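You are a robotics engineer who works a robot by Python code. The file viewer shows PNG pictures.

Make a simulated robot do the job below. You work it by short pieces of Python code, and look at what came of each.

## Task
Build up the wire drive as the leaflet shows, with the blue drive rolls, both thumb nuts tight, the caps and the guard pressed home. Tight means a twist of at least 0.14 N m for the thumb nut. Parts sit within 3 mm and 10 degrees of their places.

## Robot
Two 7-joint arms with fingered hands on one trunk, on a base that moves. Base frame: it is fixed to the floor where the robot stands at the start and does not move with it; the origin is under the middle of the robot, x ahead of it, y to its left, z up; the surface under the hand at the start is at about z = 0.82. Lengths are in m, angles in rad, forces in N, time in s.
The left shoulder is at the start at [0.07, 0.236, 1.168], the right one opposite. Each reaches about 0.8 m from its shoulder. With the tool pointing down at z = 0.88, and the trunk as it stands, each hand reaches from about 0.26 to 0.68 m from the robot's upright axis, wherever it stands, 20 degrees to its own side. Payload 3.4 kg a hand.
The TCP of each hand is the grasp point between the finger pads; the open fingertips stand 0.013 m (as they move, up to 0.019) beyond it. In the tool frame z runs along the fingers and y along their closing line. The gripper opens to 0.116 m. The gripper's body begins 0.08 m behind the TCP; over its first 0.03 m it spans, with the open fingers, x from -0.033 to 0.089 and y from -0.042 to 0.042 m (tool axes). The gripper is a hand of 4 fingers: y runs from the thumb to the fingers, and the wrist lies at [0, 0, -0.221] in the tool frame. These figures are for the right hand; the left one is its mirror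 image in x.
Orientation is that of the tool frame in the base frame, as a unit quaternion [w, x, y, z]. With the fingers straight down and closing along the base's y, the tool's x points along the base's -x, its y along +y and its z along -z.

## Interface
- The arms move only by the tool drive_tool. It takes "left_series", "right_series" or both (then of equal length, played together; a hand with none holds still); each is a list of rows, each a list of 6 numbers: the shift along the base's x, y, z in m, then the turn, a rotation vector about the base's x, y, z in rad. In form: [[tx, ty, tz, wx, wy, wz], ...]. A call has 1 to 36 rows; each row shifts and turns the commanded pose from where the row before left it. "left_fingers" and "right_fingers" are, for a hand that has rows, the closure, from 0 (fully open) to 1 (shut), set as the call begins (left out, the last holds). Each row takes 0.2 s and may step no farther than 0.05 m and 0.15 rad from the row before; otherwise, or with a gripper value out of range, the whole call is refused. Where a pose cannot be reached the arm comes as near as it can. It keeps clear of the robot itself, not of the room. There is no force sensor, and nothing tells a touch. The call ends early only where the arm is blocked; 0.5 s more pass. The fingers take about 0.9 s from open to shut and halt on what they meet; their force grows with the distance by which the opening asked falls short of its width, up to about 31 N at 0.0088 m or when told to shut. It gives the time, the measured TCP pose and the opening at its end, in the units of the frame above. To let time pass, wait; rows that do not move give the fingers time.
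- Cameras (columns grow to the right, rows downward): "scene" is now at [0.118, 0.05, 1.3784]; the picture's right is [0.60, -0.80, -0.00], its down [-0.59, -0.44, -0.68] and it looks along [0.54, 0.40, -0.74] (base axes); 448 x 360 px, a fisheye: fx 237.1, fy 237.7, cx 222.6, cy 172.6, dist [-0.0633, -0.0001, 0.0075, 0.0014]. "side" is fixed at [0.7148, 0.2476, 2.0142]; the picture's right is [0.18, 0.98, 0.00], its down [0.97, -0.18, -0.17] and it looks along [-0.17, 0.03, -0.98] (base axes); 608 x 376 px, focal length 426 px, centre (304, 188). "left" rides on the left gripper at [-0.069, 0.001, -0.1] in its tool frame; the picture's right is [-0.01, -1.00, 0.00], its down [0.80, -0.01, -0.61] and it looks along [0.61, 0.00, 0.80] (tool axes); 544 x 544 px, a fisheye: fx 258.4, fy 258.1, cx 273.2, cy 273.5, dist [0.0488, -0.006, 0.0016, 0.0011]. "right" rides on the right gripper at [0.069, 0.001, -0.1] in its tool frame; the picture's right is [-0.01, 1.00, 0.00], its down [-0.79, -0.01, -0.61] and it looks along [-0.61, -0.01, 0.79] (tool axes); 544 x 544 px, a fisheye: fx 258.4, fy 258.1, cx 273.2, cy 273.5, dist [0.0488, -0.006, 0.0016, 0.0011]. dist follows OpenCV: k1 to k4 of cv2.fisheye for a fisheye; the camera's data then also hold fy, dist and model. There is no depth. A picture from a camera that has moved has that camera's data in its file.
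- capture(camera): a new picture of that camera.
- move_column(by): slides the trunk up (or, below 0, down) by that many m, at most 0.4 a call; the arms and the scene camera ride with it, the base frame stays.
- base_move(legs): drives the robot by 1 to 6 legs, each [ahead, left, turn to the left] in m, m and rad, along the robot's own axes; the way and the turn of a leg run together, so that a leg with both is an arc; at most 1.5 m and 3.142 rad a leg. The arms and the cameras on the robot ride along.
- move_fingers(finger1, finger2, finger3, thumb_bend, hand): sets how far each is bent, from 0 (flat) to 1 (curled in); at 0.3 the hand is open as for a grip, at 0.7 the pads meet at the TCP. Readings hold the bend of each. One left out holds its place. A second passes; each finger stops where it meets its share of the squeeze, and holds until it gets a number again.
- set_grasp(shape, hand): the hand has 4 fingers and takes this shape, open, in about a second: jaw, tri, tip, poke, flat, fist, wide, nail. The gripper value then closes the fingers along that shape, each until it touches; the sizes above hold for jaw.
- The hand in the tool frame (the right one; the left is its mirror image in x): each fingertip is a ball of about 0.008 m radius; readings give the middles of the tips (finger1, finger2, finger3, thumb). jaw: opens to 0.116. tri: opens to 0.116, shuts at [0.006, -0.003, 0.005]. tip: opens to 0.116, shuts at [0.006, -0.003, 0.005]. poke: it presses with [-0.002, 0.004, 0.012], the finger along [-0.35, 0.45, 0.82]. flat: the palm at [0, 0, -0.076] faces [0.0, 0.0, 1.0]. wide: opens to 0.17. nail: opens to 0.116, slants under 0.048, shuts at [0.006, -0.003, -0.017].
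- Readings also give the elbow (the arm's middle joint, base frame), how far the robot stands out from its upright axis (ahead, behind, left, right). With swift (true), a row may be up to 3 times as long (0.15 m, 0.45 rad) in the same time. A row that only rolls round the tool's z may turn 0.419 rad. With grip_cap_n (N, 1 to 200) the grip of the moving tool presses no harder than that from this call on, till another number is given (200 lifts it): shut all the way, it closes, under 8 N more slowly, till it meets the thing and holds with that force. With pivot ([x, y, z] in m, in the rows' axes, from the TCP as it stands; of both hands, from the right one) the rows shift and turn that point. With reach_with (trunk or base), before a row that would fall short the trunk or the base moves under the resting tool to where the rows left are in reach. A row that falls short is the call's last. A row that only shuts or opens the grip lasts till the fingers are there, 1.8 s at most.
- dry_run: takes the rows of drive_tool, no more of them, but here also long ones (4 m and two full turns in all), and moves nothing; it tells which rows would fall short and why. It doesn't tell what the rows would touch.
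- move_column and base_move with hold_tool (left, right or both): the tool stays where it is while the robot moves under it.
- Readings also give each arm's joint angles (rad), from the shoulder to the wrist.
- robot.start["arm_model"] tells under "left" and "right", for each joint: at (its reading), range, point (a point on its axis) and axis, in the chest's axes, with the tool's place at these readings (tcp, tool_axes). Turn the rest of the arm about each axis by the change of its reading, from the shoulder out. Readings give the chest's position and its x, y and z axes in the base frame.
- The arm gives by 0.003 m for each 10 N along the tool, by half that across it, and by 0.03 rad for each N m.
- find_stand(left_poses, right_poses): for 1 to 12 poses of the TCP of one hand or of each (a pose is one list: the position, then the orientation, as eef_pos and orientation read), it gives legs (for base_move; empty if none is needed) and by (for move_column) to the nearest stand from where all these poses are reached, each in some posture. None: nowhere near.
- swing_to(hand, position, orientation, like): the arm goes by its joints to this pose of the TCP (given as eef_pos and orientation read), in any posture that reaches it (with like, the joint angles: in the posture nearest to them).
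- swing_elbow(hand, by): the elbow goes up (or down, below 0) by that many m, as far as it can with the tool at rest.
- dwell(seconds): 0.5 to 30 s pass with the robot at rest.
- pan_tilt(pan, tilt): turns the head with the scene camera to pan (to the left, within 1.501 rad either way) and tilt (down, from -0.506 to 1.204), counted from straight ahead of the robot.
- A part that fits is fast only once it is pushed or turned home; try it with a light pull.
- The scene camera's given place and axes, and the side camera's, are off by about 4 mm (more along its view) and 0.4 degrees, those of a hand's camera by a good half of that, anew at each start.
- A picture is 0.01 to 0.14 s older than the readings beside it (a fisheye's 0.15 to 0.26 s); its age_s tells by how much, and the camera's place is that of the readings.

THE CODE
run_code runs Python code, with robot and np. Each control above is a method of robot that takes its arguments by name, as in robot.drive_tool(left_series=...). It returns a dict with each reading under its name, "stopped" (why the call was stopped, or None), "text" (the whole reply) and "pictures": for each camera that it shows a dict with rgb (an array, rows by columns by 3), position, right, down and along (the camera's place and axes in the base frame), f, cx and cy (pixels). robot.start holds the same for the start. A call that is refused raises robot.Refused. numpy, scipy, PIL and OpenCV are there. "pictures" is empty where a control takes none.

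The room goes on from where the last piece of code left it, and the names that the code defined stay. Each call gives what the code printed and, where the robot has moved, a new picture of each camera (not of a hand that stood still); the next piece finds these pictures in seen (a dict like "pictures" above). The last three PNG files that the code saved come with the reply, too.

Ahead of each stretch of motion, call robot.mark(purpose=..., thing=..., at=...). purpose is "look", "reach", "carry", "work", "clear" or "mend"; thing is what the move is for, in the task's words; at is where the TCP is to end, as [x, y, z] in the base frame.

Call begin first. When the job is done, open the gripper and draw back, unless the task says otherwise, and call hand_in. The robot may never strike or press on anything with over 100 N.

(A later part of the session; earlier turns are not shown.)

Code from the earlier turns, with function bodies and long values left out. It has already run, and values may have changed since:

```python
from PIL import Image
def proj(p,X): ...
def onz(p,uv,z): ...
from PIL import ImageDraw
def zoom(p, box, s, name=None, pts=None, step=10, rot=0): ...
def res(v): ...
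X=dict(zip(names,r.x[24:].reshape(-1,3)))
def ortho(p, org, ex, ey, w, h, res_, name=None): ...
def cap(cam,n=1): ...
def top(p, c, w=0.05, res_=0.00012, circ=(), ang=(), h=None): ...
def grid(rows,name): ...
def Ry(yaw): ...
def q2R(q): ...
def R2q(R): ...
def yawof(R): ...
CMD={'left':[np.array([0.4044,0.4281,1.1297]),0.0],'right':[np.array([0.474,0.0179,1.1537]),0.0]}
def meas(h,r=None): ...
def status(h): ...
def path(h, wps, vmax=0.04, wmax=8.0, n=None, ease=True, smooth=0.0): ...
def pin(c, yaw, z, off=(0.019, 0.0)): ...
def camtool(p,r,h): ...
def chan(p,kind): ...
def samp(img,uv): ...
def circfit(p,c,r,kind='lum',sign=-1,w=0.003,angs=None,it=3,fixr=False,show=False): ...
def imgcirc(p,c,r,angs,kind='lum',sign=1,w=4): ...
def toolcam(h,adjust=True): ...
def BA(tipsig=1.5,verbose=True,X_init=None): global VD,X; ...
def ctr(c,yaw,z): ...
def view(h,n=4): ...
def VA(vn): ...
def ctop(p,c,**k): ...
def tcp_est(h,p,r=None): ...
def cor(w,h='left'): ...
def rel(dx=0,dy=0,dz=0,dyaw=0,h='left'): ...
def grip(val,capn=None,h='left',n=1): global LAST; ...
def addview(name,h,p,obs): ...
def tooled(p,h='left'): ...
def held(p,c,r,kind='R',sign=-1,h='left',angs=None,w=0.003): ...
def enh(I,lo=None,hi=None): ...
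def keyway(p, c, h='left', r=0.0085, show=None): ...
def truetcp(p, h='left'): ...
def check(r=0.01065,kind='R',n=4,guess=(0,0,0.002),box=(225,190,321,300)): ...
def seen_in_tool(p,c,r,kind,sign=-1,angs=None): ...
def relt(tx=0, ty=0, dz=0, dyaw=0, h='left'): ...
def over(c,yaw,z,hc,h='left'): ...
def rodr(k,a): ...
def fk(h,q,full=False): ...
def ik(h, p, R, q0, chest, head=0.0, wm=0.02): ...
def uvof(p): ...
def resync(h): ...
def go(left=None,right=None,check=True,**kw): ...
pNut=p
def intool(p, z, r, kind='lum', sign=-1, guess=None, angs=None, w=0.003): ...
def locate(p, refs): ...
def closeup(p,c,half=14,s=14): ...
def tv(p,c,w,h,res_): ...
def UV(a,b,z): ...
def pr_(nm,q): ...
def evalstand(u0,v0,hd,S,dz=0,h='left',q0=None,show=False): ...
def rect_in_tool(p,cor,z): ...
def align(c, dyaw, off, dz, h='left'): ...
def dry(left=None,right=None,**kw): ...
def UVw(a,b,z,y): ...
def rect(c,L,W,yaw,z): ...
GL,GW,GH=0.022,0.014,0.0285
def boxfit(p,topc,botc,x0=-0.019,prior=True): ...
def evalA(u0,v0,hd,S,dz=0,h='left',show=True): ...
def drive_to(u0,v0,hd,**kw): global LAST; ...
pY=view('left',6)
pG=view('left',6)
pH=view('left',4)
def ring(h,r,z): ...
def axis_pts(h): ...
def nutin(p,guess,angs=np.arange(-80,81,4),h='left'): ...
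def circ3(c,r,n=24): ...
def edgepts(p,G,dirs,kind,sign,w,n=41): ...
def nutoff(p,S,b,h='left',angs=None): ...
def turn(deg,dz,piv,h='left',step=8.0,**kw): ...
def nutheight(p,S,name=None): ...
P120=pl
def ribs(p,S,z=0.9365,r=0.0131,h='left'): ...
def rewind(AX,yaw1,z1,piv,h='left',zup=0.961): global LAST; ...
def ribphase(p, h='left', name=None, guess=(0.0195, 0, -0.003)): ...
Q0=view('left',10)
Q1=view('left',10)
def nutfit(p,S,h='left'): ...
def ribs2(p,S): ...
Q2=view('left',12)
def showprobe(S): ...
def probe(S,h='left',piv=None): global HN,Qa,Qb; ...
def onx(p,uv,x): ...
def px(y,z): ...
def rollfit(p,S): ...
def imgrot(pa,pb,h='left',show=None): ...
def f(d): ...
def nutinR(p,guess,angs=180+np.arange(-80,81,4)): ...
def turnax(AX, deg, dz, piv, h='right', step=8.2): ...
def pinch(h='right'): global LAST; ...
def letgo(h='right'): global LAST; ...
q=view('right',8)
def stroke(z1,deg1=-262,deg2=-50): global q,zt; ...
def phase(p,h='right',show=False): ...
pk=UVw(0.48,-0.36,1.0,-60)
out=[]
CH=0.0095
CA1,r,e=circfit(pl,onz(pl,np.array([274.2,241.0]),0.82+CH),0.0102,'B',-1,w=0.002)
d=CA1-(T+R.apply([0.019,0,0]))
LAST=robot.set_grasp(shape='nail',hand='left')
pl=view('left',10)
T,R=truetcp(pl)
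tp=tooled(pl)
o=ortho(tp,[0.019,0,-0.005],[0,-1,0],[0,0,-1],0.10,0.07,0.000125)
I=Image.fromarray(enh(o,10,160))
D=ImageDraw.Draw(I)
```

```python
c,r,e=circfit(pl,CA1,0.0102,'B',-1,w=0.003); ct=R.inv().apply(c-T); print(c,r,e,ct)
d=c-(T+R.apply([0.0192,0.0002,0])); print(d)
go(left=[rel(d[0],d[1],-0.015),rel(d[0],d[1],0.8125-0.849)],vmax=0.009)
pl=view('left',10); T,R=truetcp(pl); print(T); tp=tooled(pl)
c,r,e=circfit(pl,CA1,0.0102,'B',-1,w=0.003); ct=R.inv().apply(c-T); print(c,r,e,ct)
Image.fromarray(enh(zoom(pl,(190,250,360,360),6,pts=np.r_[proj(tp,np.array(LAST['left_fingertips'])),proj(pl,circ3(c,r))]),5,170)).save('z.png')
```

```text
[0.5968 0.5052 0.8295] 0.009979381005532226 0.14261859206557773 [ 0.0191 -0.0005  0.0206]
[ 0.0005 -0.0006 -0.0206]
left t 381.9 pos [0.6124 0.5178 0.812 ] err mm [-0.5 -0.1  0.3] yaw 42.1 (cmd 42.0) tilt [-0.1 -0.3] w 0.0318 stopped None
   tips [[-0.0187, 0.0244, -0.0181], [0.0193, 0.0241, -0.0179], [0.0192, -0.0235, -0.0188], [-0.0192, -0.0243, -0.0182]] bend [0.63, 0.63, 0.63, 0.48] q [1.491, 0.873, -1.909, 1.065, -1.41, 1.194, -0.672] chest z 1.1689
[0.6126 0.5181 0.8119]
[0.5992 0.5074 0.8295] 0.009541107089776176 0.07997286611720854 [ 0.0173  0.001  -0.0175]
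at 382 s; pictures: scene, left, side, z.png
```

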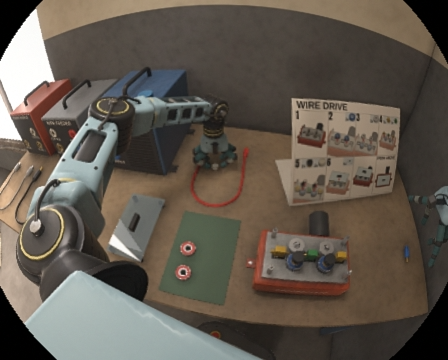

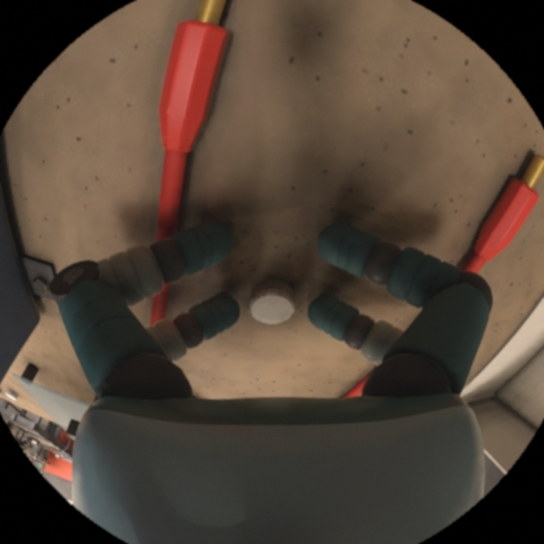

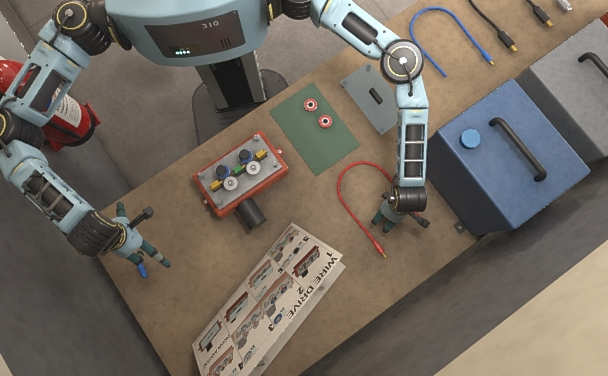

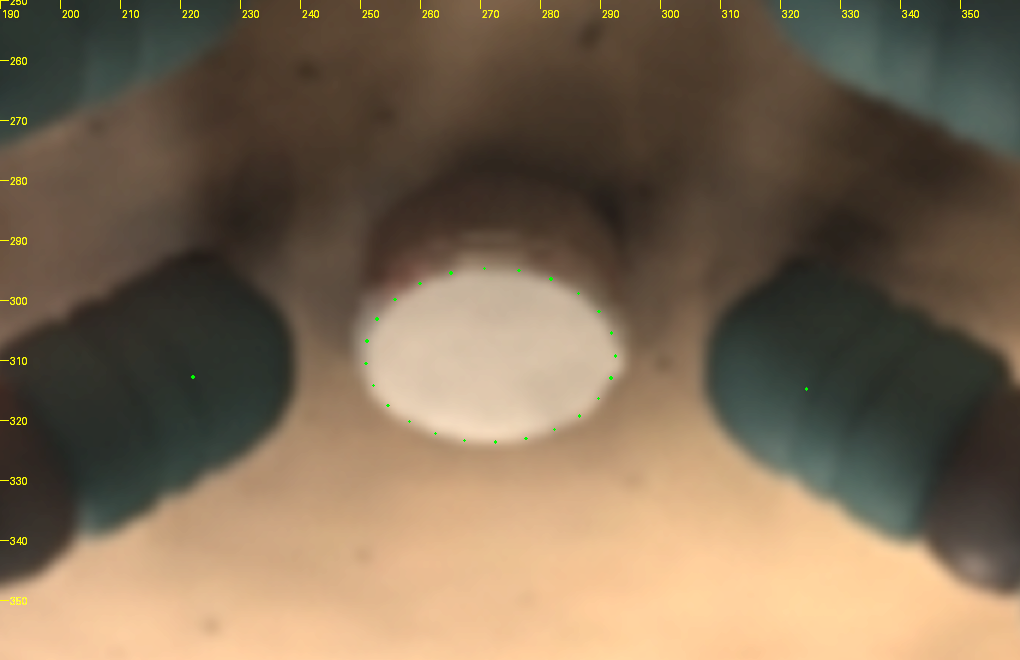

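```python
eb=R.inv().apply(onz(pl,np.array([272,277.8]),0.82)-T); print('near foot of the cap in tool',eb)
for z in (0.8275,0.8285,0.8295): print(z,R.inv().apply(onz(pl,np.array([271.7,309.0]),z)-T))
go(left=[relt(-0.001,0.0006,-0.003)],vmax=0.0015)
pl=view('left',10); T,R=truetcp(pl); print(T); tp=tooled(pl)
Image.fromarray(enh(zoom(pl,(190,250,360,360),6,pts=np.r_[proj(tp,np.array(LAST['left_fingertips']))]),5,170)).save('z.png')
```

```text
near foot of the cap in tool [ 0.0059  0.001  -0.0081]
0.8275 [ 0.0186  0.001  -0.0155]
0.8285 [ 0.0176  0.001  -0.0165]
0.8295 [ 0.0166  0.001  -0.0175]
left t 383.4 pos [0.6122 0.5176 0.8113] err mm [-1.1 -1.4  2.6] yaw 42.2 (cmd 42.0) tilt [ 0.  -0.4] w 0.0318 stopped None
   tips [[-0.0187, 0.0244, -0.0181], [0.0193, 0.0241, -0.0179], [0.0192, -0.0235, -0.0188], [-0.0192, -0.0243, -0.0182]] bend [0.63, 0.63, 0.63, 0.48] q [1.485, 0.864, -1.908, 1.049, -1.408, 1.192, -0.677] chest z 1.1679
[0.6127 0.5178 0.8115]
at 383 s; pictures: scene, side, z.png
```

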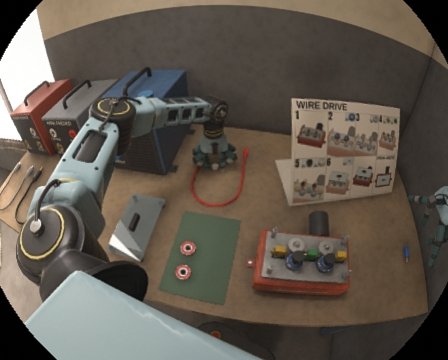

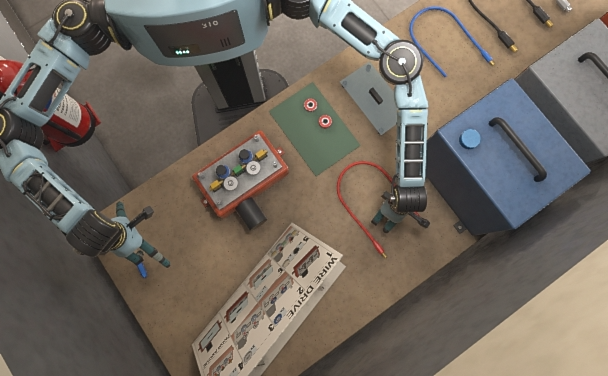

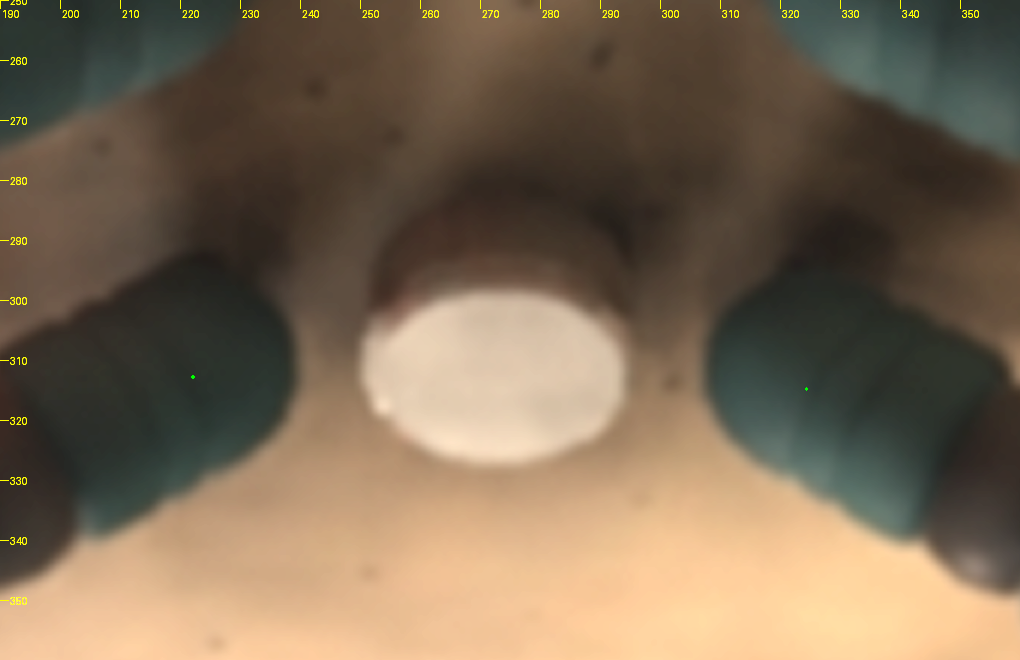

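```python
C_pre=pl
grip(1.0,5)
pl=view('left',10); T,R=truetcp(pl); print(T); tp=tooled(pl)
Image.fromarray(enh(zoom(pl,(190,250,360,360),6,pts=np.r_[proj(tp,np.array(LAST['left_fingertips']))]),5,170)).save('z.png')
```

```text
left t 384.3 pos [0.6127 0.518  0.8112] err mm [-0.6 -1.   2.5] yaw 42.2 (cmd 42.0) tilt [-0.  -0.5] w 0.0137 stopped None
   tips [[-0.0195, 0.0151, -0.0173], [0.0186, 0.017, -0.018], [0.0191, -0.0157, -0.0172], [-0.0191, -0.0129, -0.018]] bend [0.71, 0.69, 0.7, 0.48] q [1.484, 0.864, -1.908, 1.047, -1.407, 1.192, -0.681] chest z 1.1679
[0.6131 0.5187 0.8114]
at 384 s; pictures: scene, left, side, z.png
```

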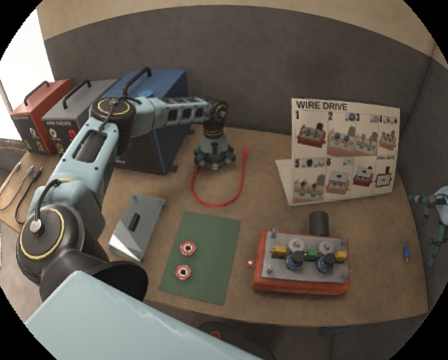

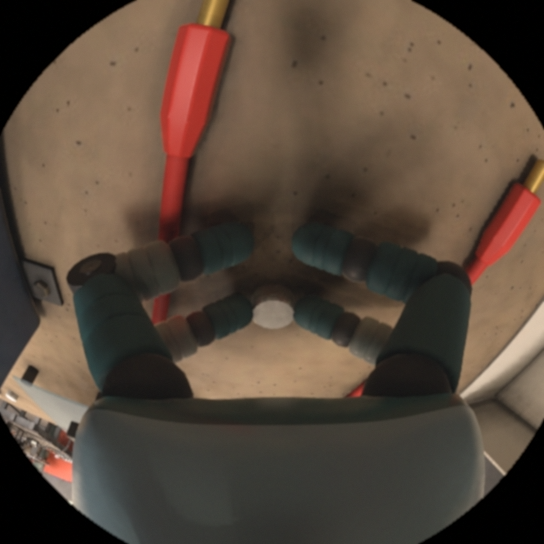

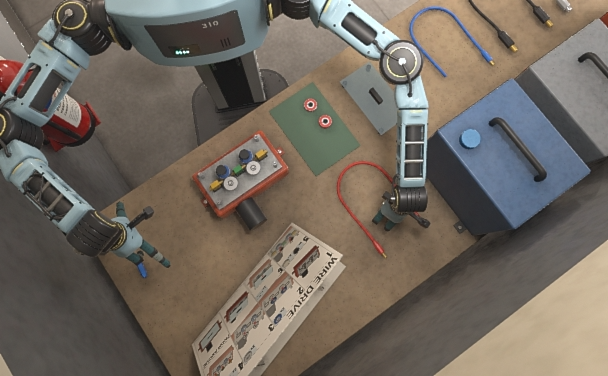

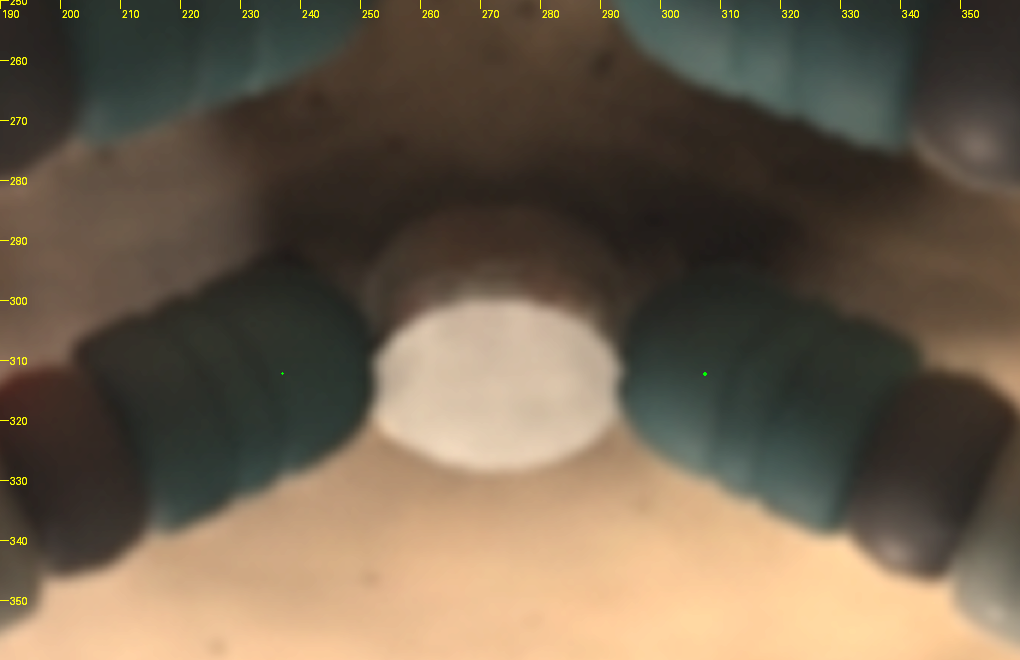

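```python
w=over(X['P1'],25,0.915,[0.019,0.0003])
robot.mark(purpose='carry',thing='cap',at=[float(w[0]),float(w[1]),0.905])
C_pin=pl
go(left=[rel(0,0,0.027)],vmax=0.008)
pl=view('left',10); T,R=truetcp(pl); print(T); tp=tooled(pl)
Image.fromarray(enh(zoom(pl,(190,250,360,360),6,pts=np.r_[proj(tp,np.array(LAST['left_fingertips']))]),5,170)).save('z.png')
```

```text
left t 386.0 pos [0.6125 0.5174 0.8369] err mm [-0.8 -1.6  1.2] yaw 41.9 (cmd 42.0) tilt [-0.1 -0.4] w 0.0029 stopped None
   tips [[-0.0189, 0.0079, -0.017], [0.0186, 0.017, -0.018], [0.0192, -0.0161, -0.0181], [-0.0189, -0.0037, -0.0176]] bend [0.75, 0.7, 0.7, 0.57] q [1.538, 0.897, -1.897, 1.101, -1.419, 1.244, -0.66] chest z 1.1681
[0.6122 0.5185 0.8366]
at 386 s; pictures: scene, left, side, z.png
```

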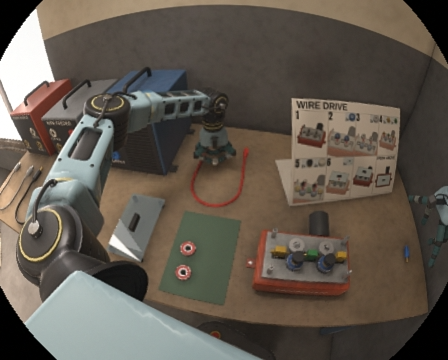

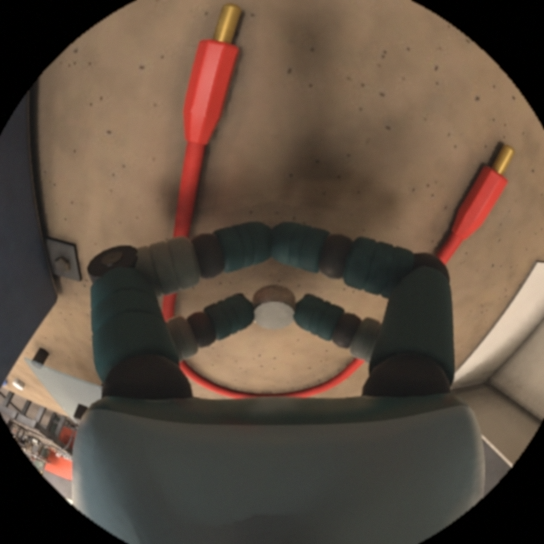

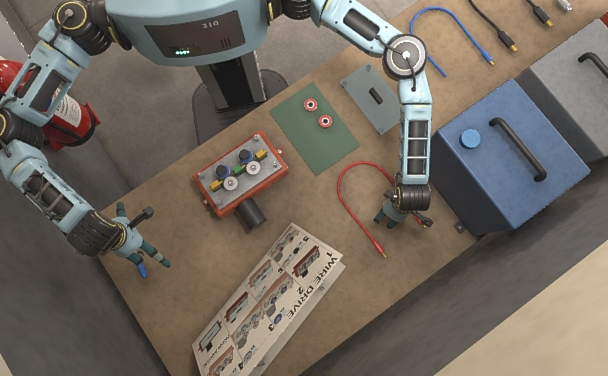

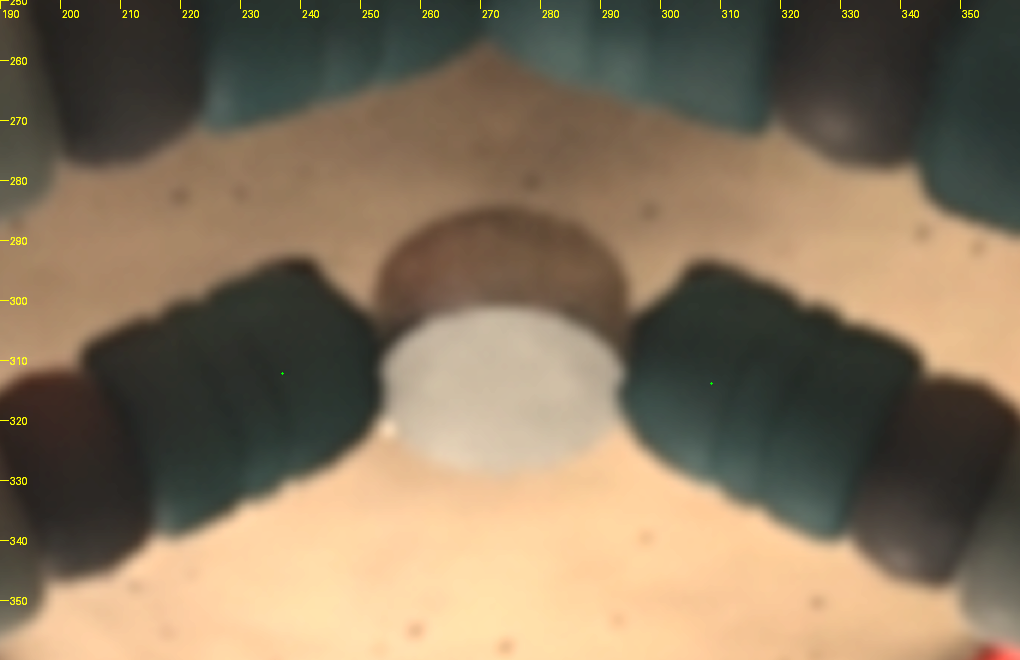

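```python
def capin(p):
    tp=tooled(p); cb,rb,e=circfit(tp,[0.019,0,-0.009],0.0103,'lum',0,angs=np.arange(100,261,4),w=0.003)
    ct,rt,e2=circfit(tp,[0.019,0,-0.009-CH],0.0095,'B',-1,angs=np.r_[np.arange(-50,51,4),np.arange(130,231,4)],w=0.003)
    print('cap foot',cb.round(4),'r %.4f e %.2f'%(rb,e),' top',ct.round(4),'r %.4f e %.2f'%(rt,e2)); return cb,ct
cb,ct=capin(pl)
w=over(X['P1'],25,0.936,cb)
W=[rel(-0.003,-0.006,0.04),UVw(0.70,0.17,0.935,38),UVw(0.56,0.03,0.955,28),(w[0]+0.003,w[1]+0.004,0.953,25),w]
go(left=W,smooth=1.0,vmax=0.03)
pl=view('left',10); T,R=truetcp(pl); print(T); cb,ct=capin(pl)
pts=np.r_[proj(pl,circ3(np.r_[X['P1'][:2],0.9137],0.0183)),proj(pl,circ3(np.r_[X['P1'][:2],0.9215],0.004,8)),proj(pl,circ3(np.r_[X['P2'][:2],0.9137],0.0183))]
Image.fromarray(enh(zoom(pl,(200,215,430,350),5,pts=pts),5,230)).save('z.png')
```

```text
cap foot [ 0.0196  0.0001 -0.009 ] r 0.0104 e 0.04  top [ 0.0201  0.0003 -0.0185] r 0.0094 e 0.11
left t 390.7 pos [0.4631 0.1724 0.9379] err mm [-0.8 -0.4  1.9] yaw 25.2 (cmd 25.0) tilt [-0.1 -0.2] w 0.0026 stopped None
   tips [[-0.0189, 0.0079, -0.017], [0.0195, 0.0161, -0.0183], [0.0192, -0.0161, -0.0181], [-0.0189, -0.0037, -0.0176]] bend [0.75, 0.7, 0.7, 0.57] q [1.782, 0.534, -1.813, 1.948, -1.45, 1.375, 0.246] chest z 1.169
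[0.4632 0.1722 0.939 ]
cap foot [ 0.0221  0.0012 -0.009 ] r 0.0131 e 0.31  top [ 0.0203  0.     -0.0185] r 0.0096 e 0.10
at 391 s; pictures: scene, left, side, z.png
```

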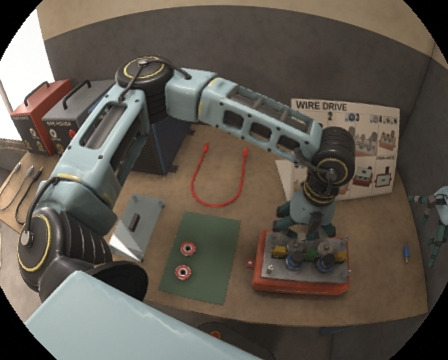

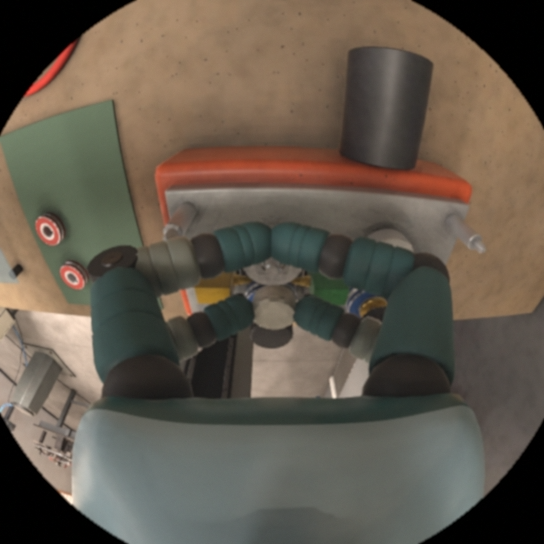

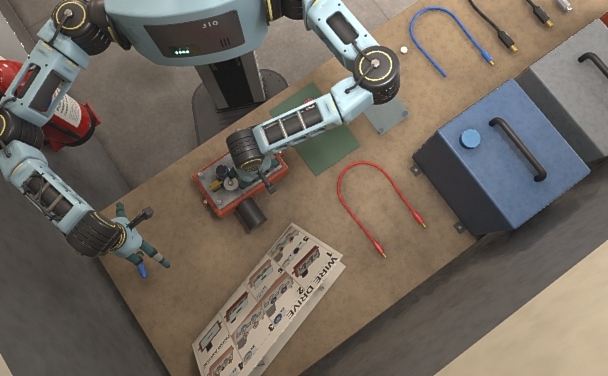

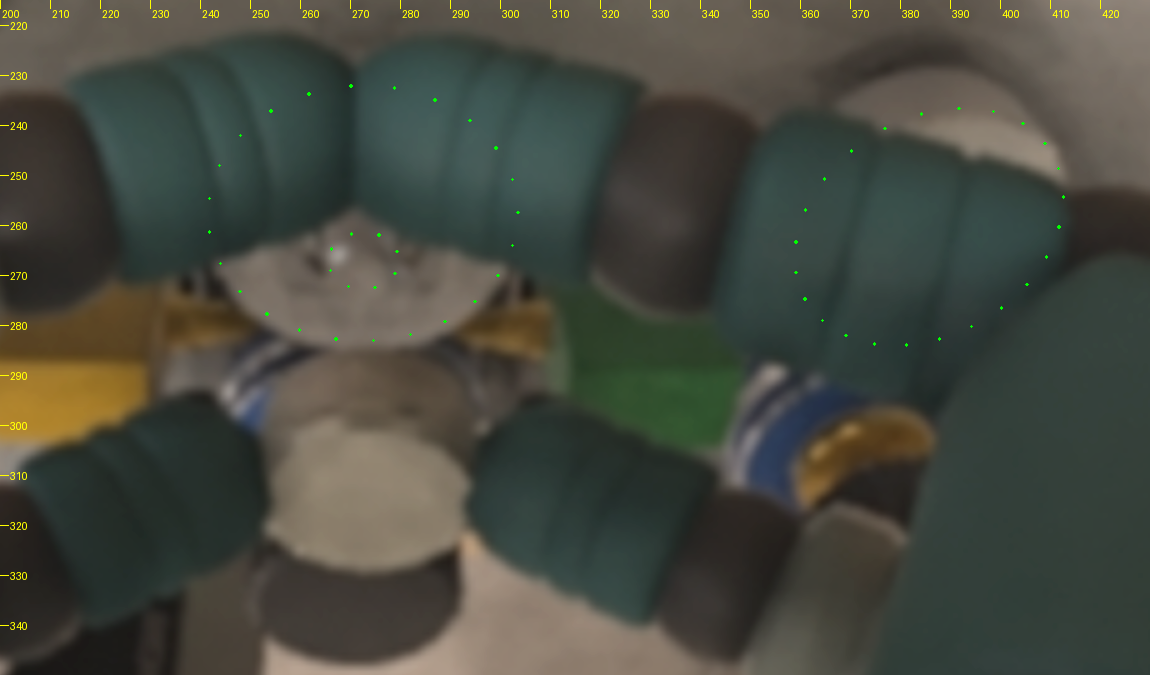

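```python
U_=UV(1,0,0); V_=UV(0,1,0)
def plateedge(p,u0,vs):
    G=np.array([UV(u0,v,0.895) for v in vs]); E=edgepts(p,G,np.tile(U_,(len(vs),1)),'B',-1,0.004,81); return E
def whiteroll(p,S,angs=None): return circfit(p,np.r_[X[S][:2],0.9137],0.0183,'B',-1,angs=angs,w=0.0025)
uP=uvof(X['P1']); print(uP,uvof(X['P2']))
for p_ in (P120,Q1,Q2):
    az=np.degrees(np.arctan2(*(np.asarray(p_['position'])-X['P1'])[[1,0]]))
    c,r,e=whiteroll(p_,'P1'); c2,r2,e2=whiteroll(p_,'P2')
    eu=uvof(onz(p_,np.array([272,112.]),0.895))[0]
    E=plateedge(p_,0.5125,np.linspace(-0.07,0.02,10)); q=np.array([uvof(x) for x in onz(p_,E,0.895)])
    print((uvof(c)-uP)*1e3,'r %.4f e %.2f'%(r,e),(uvof(c2)-uvof(X['P2']))*1e3,'edge-P1 u',(q[:,0]-uvof(c)[0]).round(4),eu)
print(uvof(onz(pl,np.array([272,187.]),0.895)))
Image.fromarray(np.asarray(zoom(P120,(170,80,420,250),4,pts=plateedge(P120,0.5125,np.linspace(-0.07,0.02,10))))).save('z.png')
```

```text
[ 0.474  -0.0382] [ 0.4737 -0.1099]
[-1.1966 -0.1278] r 0.0186 e 0.16 [-1.0058 -1.1271] edge-P1 u [0.0386 0.0387 0.0388 0.0381 0.0376 0.0375 0.0375 0.0376 0.0376 0.0376] 0.5121886299619954
[ 0.4467 -0.6469] r 0.0184 e 0.12 [ 0.2235 -1.0427] edge-P1 u [0.0378 0.0378 0.0379 0.038  0.0381 0.0378 0.0369 0.037  0.037  0.037 ] 0.5070063380992526
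[-1.4187 -0.2929] r 0.0187 e 0.09 [-0.7767 -1.3341] edge-P1 u [0.0383 0.0384 0.0385 0.0386 0.0384 0.0374 0.0373 0.0372 0.0372 0.0372] 0.5104958282900125
[ 0.512  -0.0373]
at 391 s; pictures: z.png
```

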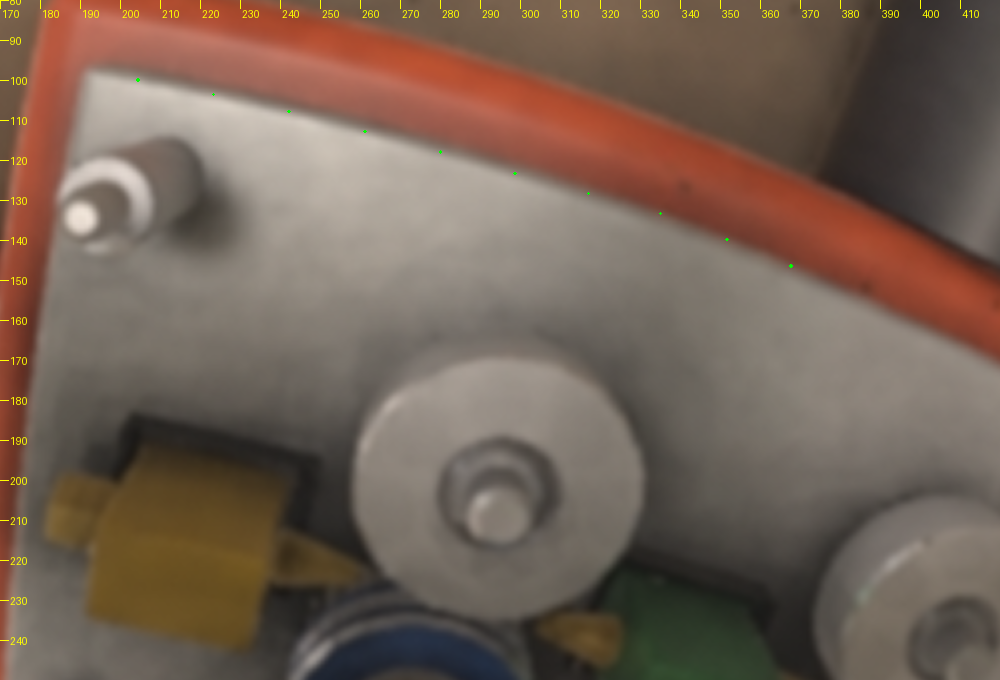

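```python
bC=np.array([0.0196,0.0001,-0.0087])
def capoff(p,S,angs=np.r_[np.arange(-62,-20,3),np.arange(21,63,3)]):
    T,R=truetcp(p); bw=T+R.apply(bC)
    c,r,e,E=circfit(p,np.r_[X[S][:2],0.9137],0.0184,'lum',-1,angs=205+angs,w=0.0025,fixr=True,show=True)
    off=bw-c; print('roll',uvof(c-X[S])*1e3,'e %.2f'%e,'foot z %.4f'%bw[2],'off uv',uvof(off)*1e3); return off,E
off,E=capoff(pl,'P1',np.arange(-60,61,3))
Image.fromarray(enh(zoom(pl,(225,245,325,335),9,pts=proj(pl,E)),5,200)).save('z.png')
```

```text
roll [-1.7848  0.0792] e 0.15 foot z 0.9477 off uv [ 0.9005 -0.3871]
at 391 s; pictures: z.png
```

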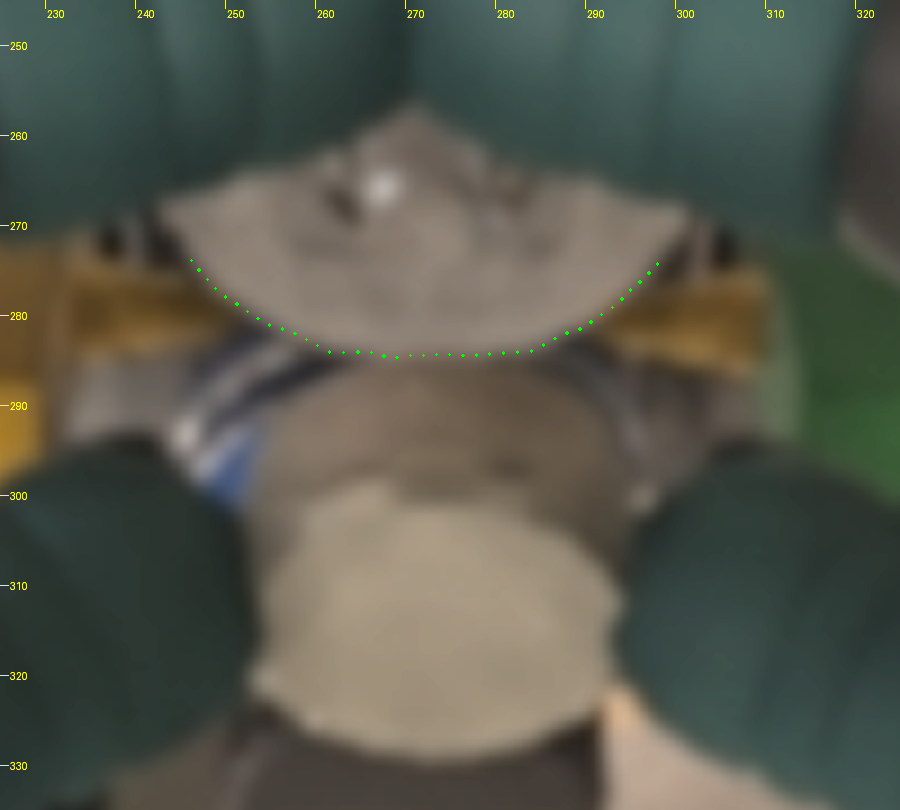

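```python
e=-0.0005*U_+0.0004*V_
C_hov=pl
go(left=[rel(e[0],e[1],-0.0225)],vmax=0.007)
pl=view('left',10); T,R=truetcp(pl); print(T)
def plateoff(p,S):
    T,R=truetcp(p); bw=T+R.apply(bC); v0=uvof(X[S])[1]
    E=plateedge(p,0.512,v0+np.linspace(-0.02,0.02,9)); q=np.array([uvof(x) for x in onz(p,E,0.895)])
    print('foot z %.4f'%bw[2],'foot u - plate edge',(uvof(bw)[0]-np.median(q[:,0]))*1e3,'foot uv - stored',(uvof(bw)-uvof(X[S]))*1e3); return E
plateoff(C_hov,'P1'); E=plateoff(pl,'P1')
pts=np.r_[E,proj(pl,circ3(np.r_[X['P1'][:2],0.9137],0.0183)),proj(pl,rect(X['G1'],GL,GW,115,0.9235)),proj(pl,rect(X['G2'],GL,GW,115,0.9235))]
Image.fromarray(enh(zoom(pl,(190,185,360,350),6,pts=pts),5,200)).save('z.png')
```

```text
left t 392.4 pos [0.463  0.1741 0.9155] err mm [-0.3  1.1  2. ] yaw 25.2 (cmd 25.0) tilt [ 0.  -0.2] w 0.0026 stopped None
   tips [[-0.0189, 0.0079, -0.017], [0.0195, 0.0161, -0.0183], [0.0192, -0.0161, -0.0181], [-0.0189, -0.0037, -0.0176]] bend [0.75, 0.7, 0.7, 0.57] q [1.744, 0.531, -1.845, 1.946, -1.499, 1.339, 0.253] chest z 1.169
[0.4639 0.1744 0.9165]
foot z 0.9477 foot u - plate edge -38.37572463034067 foot uv - stored [-0.8843 -0.308 ]
foot z 0.9252 foot u - plate edge -38.03625233382424 foot uv - stored [0.6552 1.3442]
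at 392 s; pictures: scene, left, side, z.png
```

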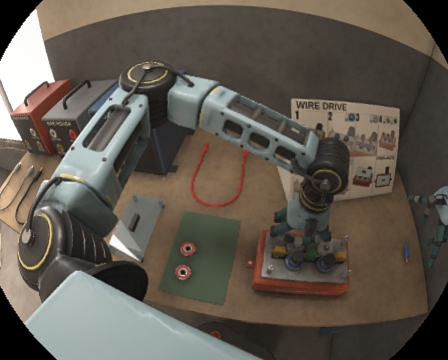

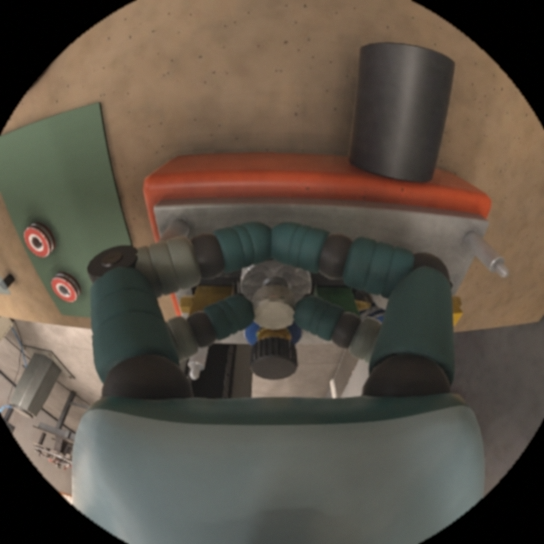

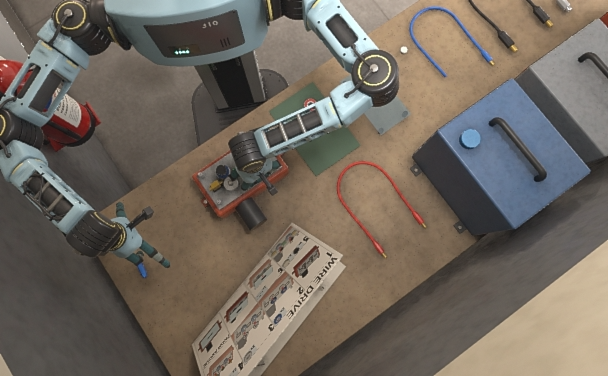

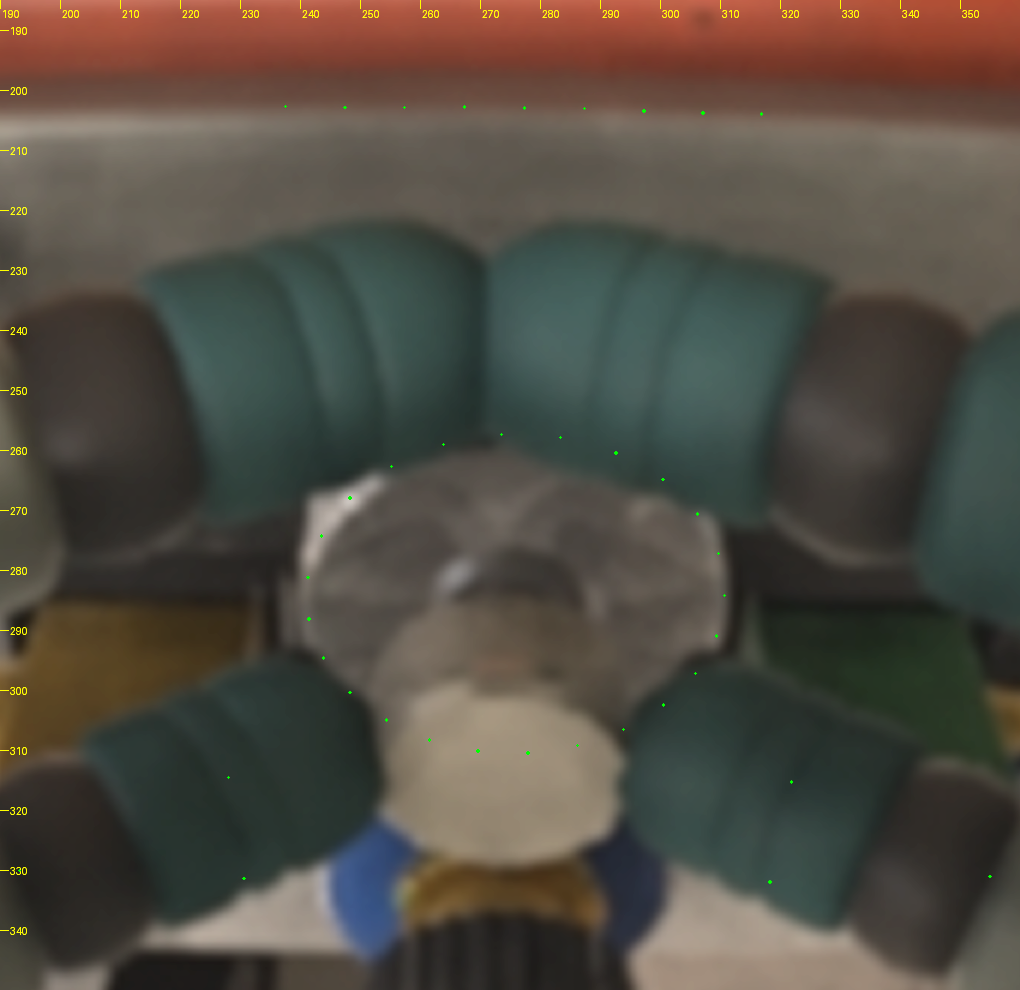

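```python
e=0.0002*U_-0.0011*V_
C_low=pl
go(left=[rel(e[0],e[1],-0.0015),rel(e[0],e[1],-0.008)],vmax=0.002)
pl=view('left',10); T,R=truetcp(pl); print(T); E=plateoff(pl,'P1')
grid([[enh(zoom(p_,(225,255,325,350),7),20,190) for p_ in (C_low,pl)]],'z.png')
```

```text
left t 394.0 pos [0.4634 0.1736 0.9098] err mm [-0.5  1.6  4.3] yaw 25.1 (cmd 25.0) tilt [-0.1 -0.4] w 0.0029 stopped None
   tips [[-0.0189, 0.0079, -0.017], [0.0187, 0.0168, -0.0187], [0.0192, -0.0161, -0.0181], [-0.0189, -0.0037, -0.0176]] bend [0.75, 0.71, 0.7, 0.57] q [1.758, 0.515, -1.873, 1.936, -1.489, 1.312, 0.25] chest z 1.1664
[0.4625 0.1712 0.9085]
foot z 0.9173 foot u - plate edge -39.70953701477686 foot uv - stored [-1.9181 -0.8774]
at 394 s; pictures: scene, left, side, z.png
```

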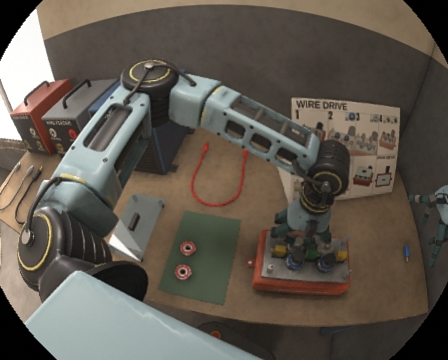

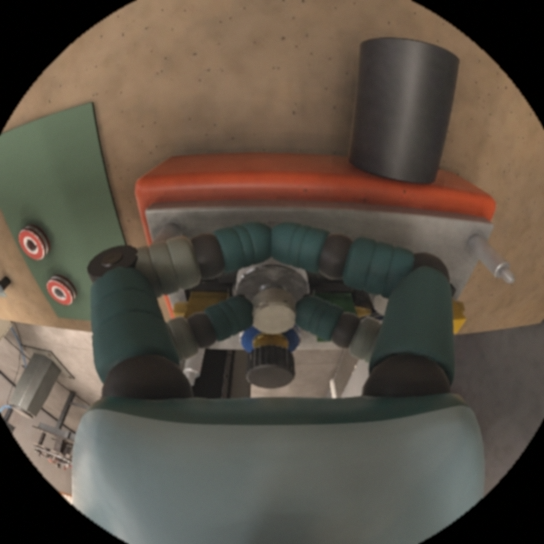

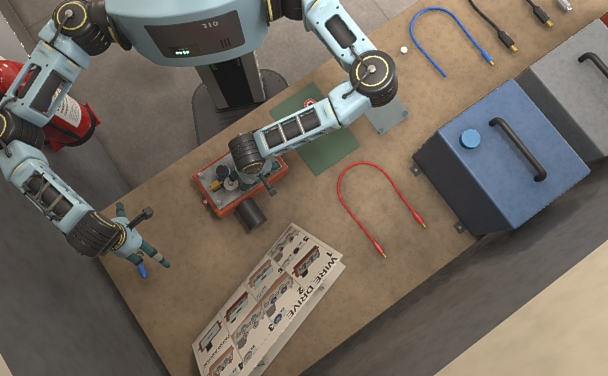

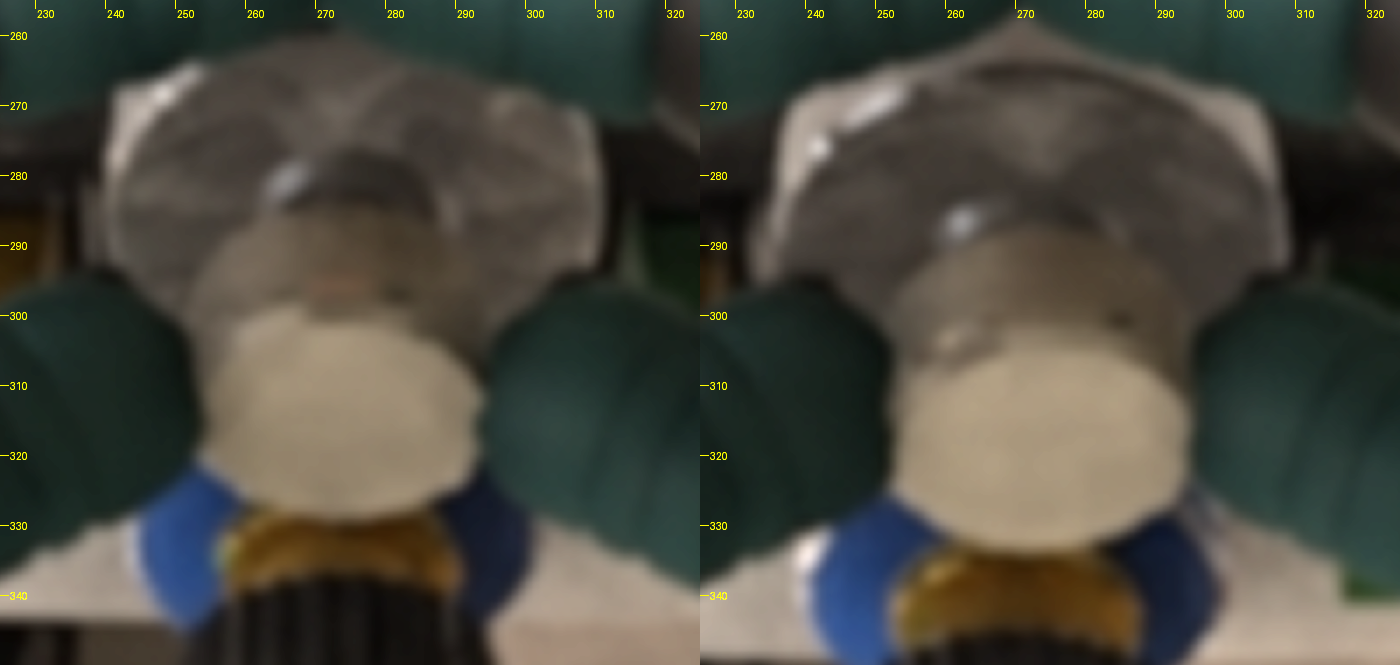

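```python
def whiteedge(p,S):
    c,r,e,E=circfit(p,np.r_[X[S][:2],0.9137],0.0178,'lum',1,angs=25+np.r_[np.arange(-85,86,4)],w=0.003,show=True); return c,r,e,E
c,r,e,E=whiteedge(pl,'P1'); print(uvof(c-X['P1'])*1e3,r,e)
q=onz(pl,np.array([(234.7,290),(308.6,290)]),0.9137); print('width',np.linalg.norm(q[0]-q[1]),'v centre',(uvof(q.mean(0))-uvof(X['P1']))*1e3)
print('near edge',(uvof(onz(pl,np.array([271.8,265.0]),0.9137))-uvof(X['P1']))*1e3)
print('plate edge',(uvof(onz(pl,plateedge(pl,0.512,np.array([-0.038])),0.895)[0])-uvof(X['P1']))*1e3)
for z in (0.917,0.919,0.921,0.923):
    f_=(uvof(onz(pl,np.array([273.7,287.4]),z))-uvof(X['P1']))*1e3; t_=(uvof(onz(pl,np.array([273.5,333.8]),z+CH))-uvof(X['P1']))*1e3
    print(z,'centre by foot',f_-[10.4,0],'by top',t_+[9.4,0])
Image.fromarray(enh(zoom(pl,(225,250,325,345),9,pts=proj(pl,E)),20,170)).save('z.png')
```

```text
[ 0.3415 -0.1884] 0.01715410821798795 0.12132523475794771
width 0.036452430110533375 v centre [1.6974 0.0837]
near edge [16.9024  0.2424]
plate edge [37.7915  0.1982]
0.917 centre by foot [-4.0813 -0.7849] by top [-6.961  -1.0163]
0.919 centre by foot [-2.3485 -0.732 ] by top [-4.4759 -0.9516]
0.921 centre by foot [-0.6158 -0.6791] by top [-1.9908 -0.887 ]
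0.923 centre by foot [ 1.117  -0.6262] by top [ 0.4943 -0.8223]
at 394 s; pictures: z.png
```

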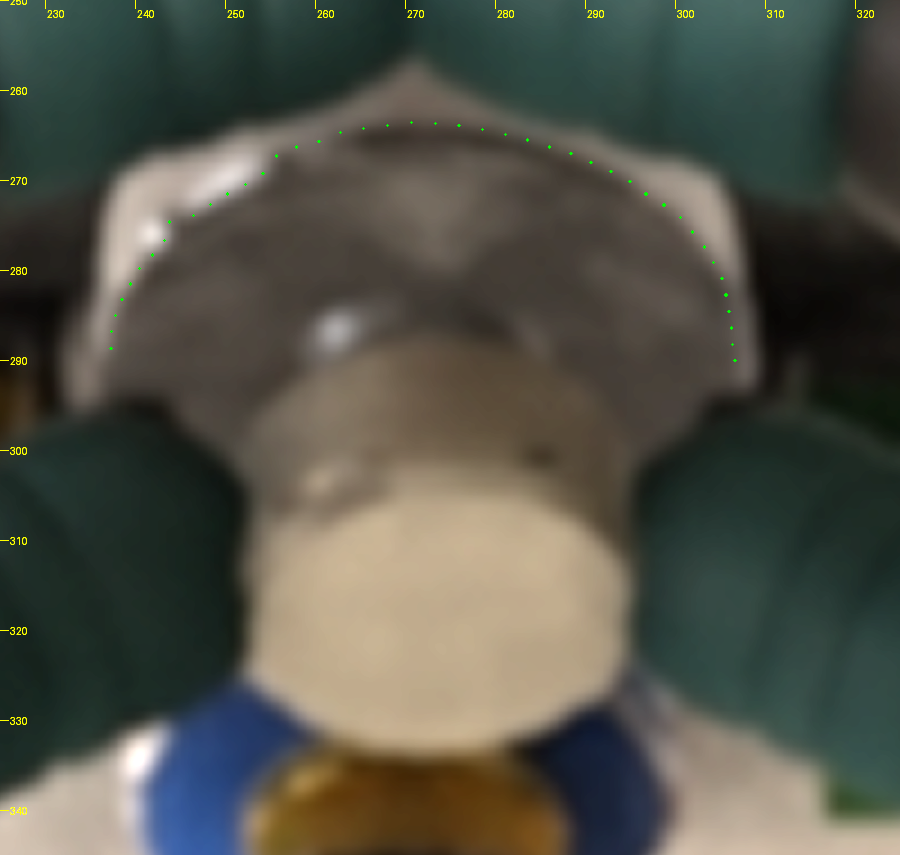

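```python
robot.mark(purpose='work',thing='cap',at=[float(CMD['left'][0][0]),float(CMD['left'][0][1]),0.903])
C_tip=pl
e=0.0008*U_+0.0008*V_
LAST=robot.drive_tool(left_series=[[float(e[0]/2),float(e[1]/2),0,0,0,0]]*2+[[0,0,0,0,0,0]],left_fingers=1.0,grip_cap_n=20); CMD['left'][0][:2]+=e[:2]; status('left')
C_tip2=view('left',8)
go(left=[rel(0,0,-0.004)],vmax=0.0015)
pl=view('left',10); T,R=truetcp(pl); print(T)
grid([[enh(zoom(p_,(228,255,322,350),5),20,190) for p_ in (C_tip,C_tip2,pl)]],'z.png')
```

```text
left t 394.9 pos [0.4636 0.1722 0.9079] err mm [-0.7 -0.9  2.4] yaw 25.1 (cmd 25.0) tilt [-0.4 -0.4] w 0.0028 stopped None
   tips [[-0.0191, 0.0075, -0.0181], [0.0188, 0.0145, -0.0199], [0.0189, -0.0148, -0.0181], [-0.0184, -0.003, -0.0196]] bend [0.76, 0.71, 0.71, 0.57] q [1.754, 0.517, -1.874, 1.932, -1.489, 1.311, 0.243] chest z 1.1663
left t 396.0 pos [0.4636 0.1718 0.9041] err mm [-0.7 -1.3  2.6] yaw 25.1 (cmd 25.0) tilt [-0.3 -0.4] w 0.0028 stopped None
   tips [[-0.0191, 0.0075, -0.0181], [0.0188, 0.0145, -0.0199], [0.0189, -0.0148, -0.0181], [-0.0184, -0.003, -0.0196]] bend [0.76, 0.71, 0.71, 0.57] q [1.749, 0.517, -1.878, 1.936, -1.497, 1.307, 0.248] chest z 1.1663
[0.4639 0.1737 0.9039]
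at 396 s; pictures: scene, left, side, z.png
```

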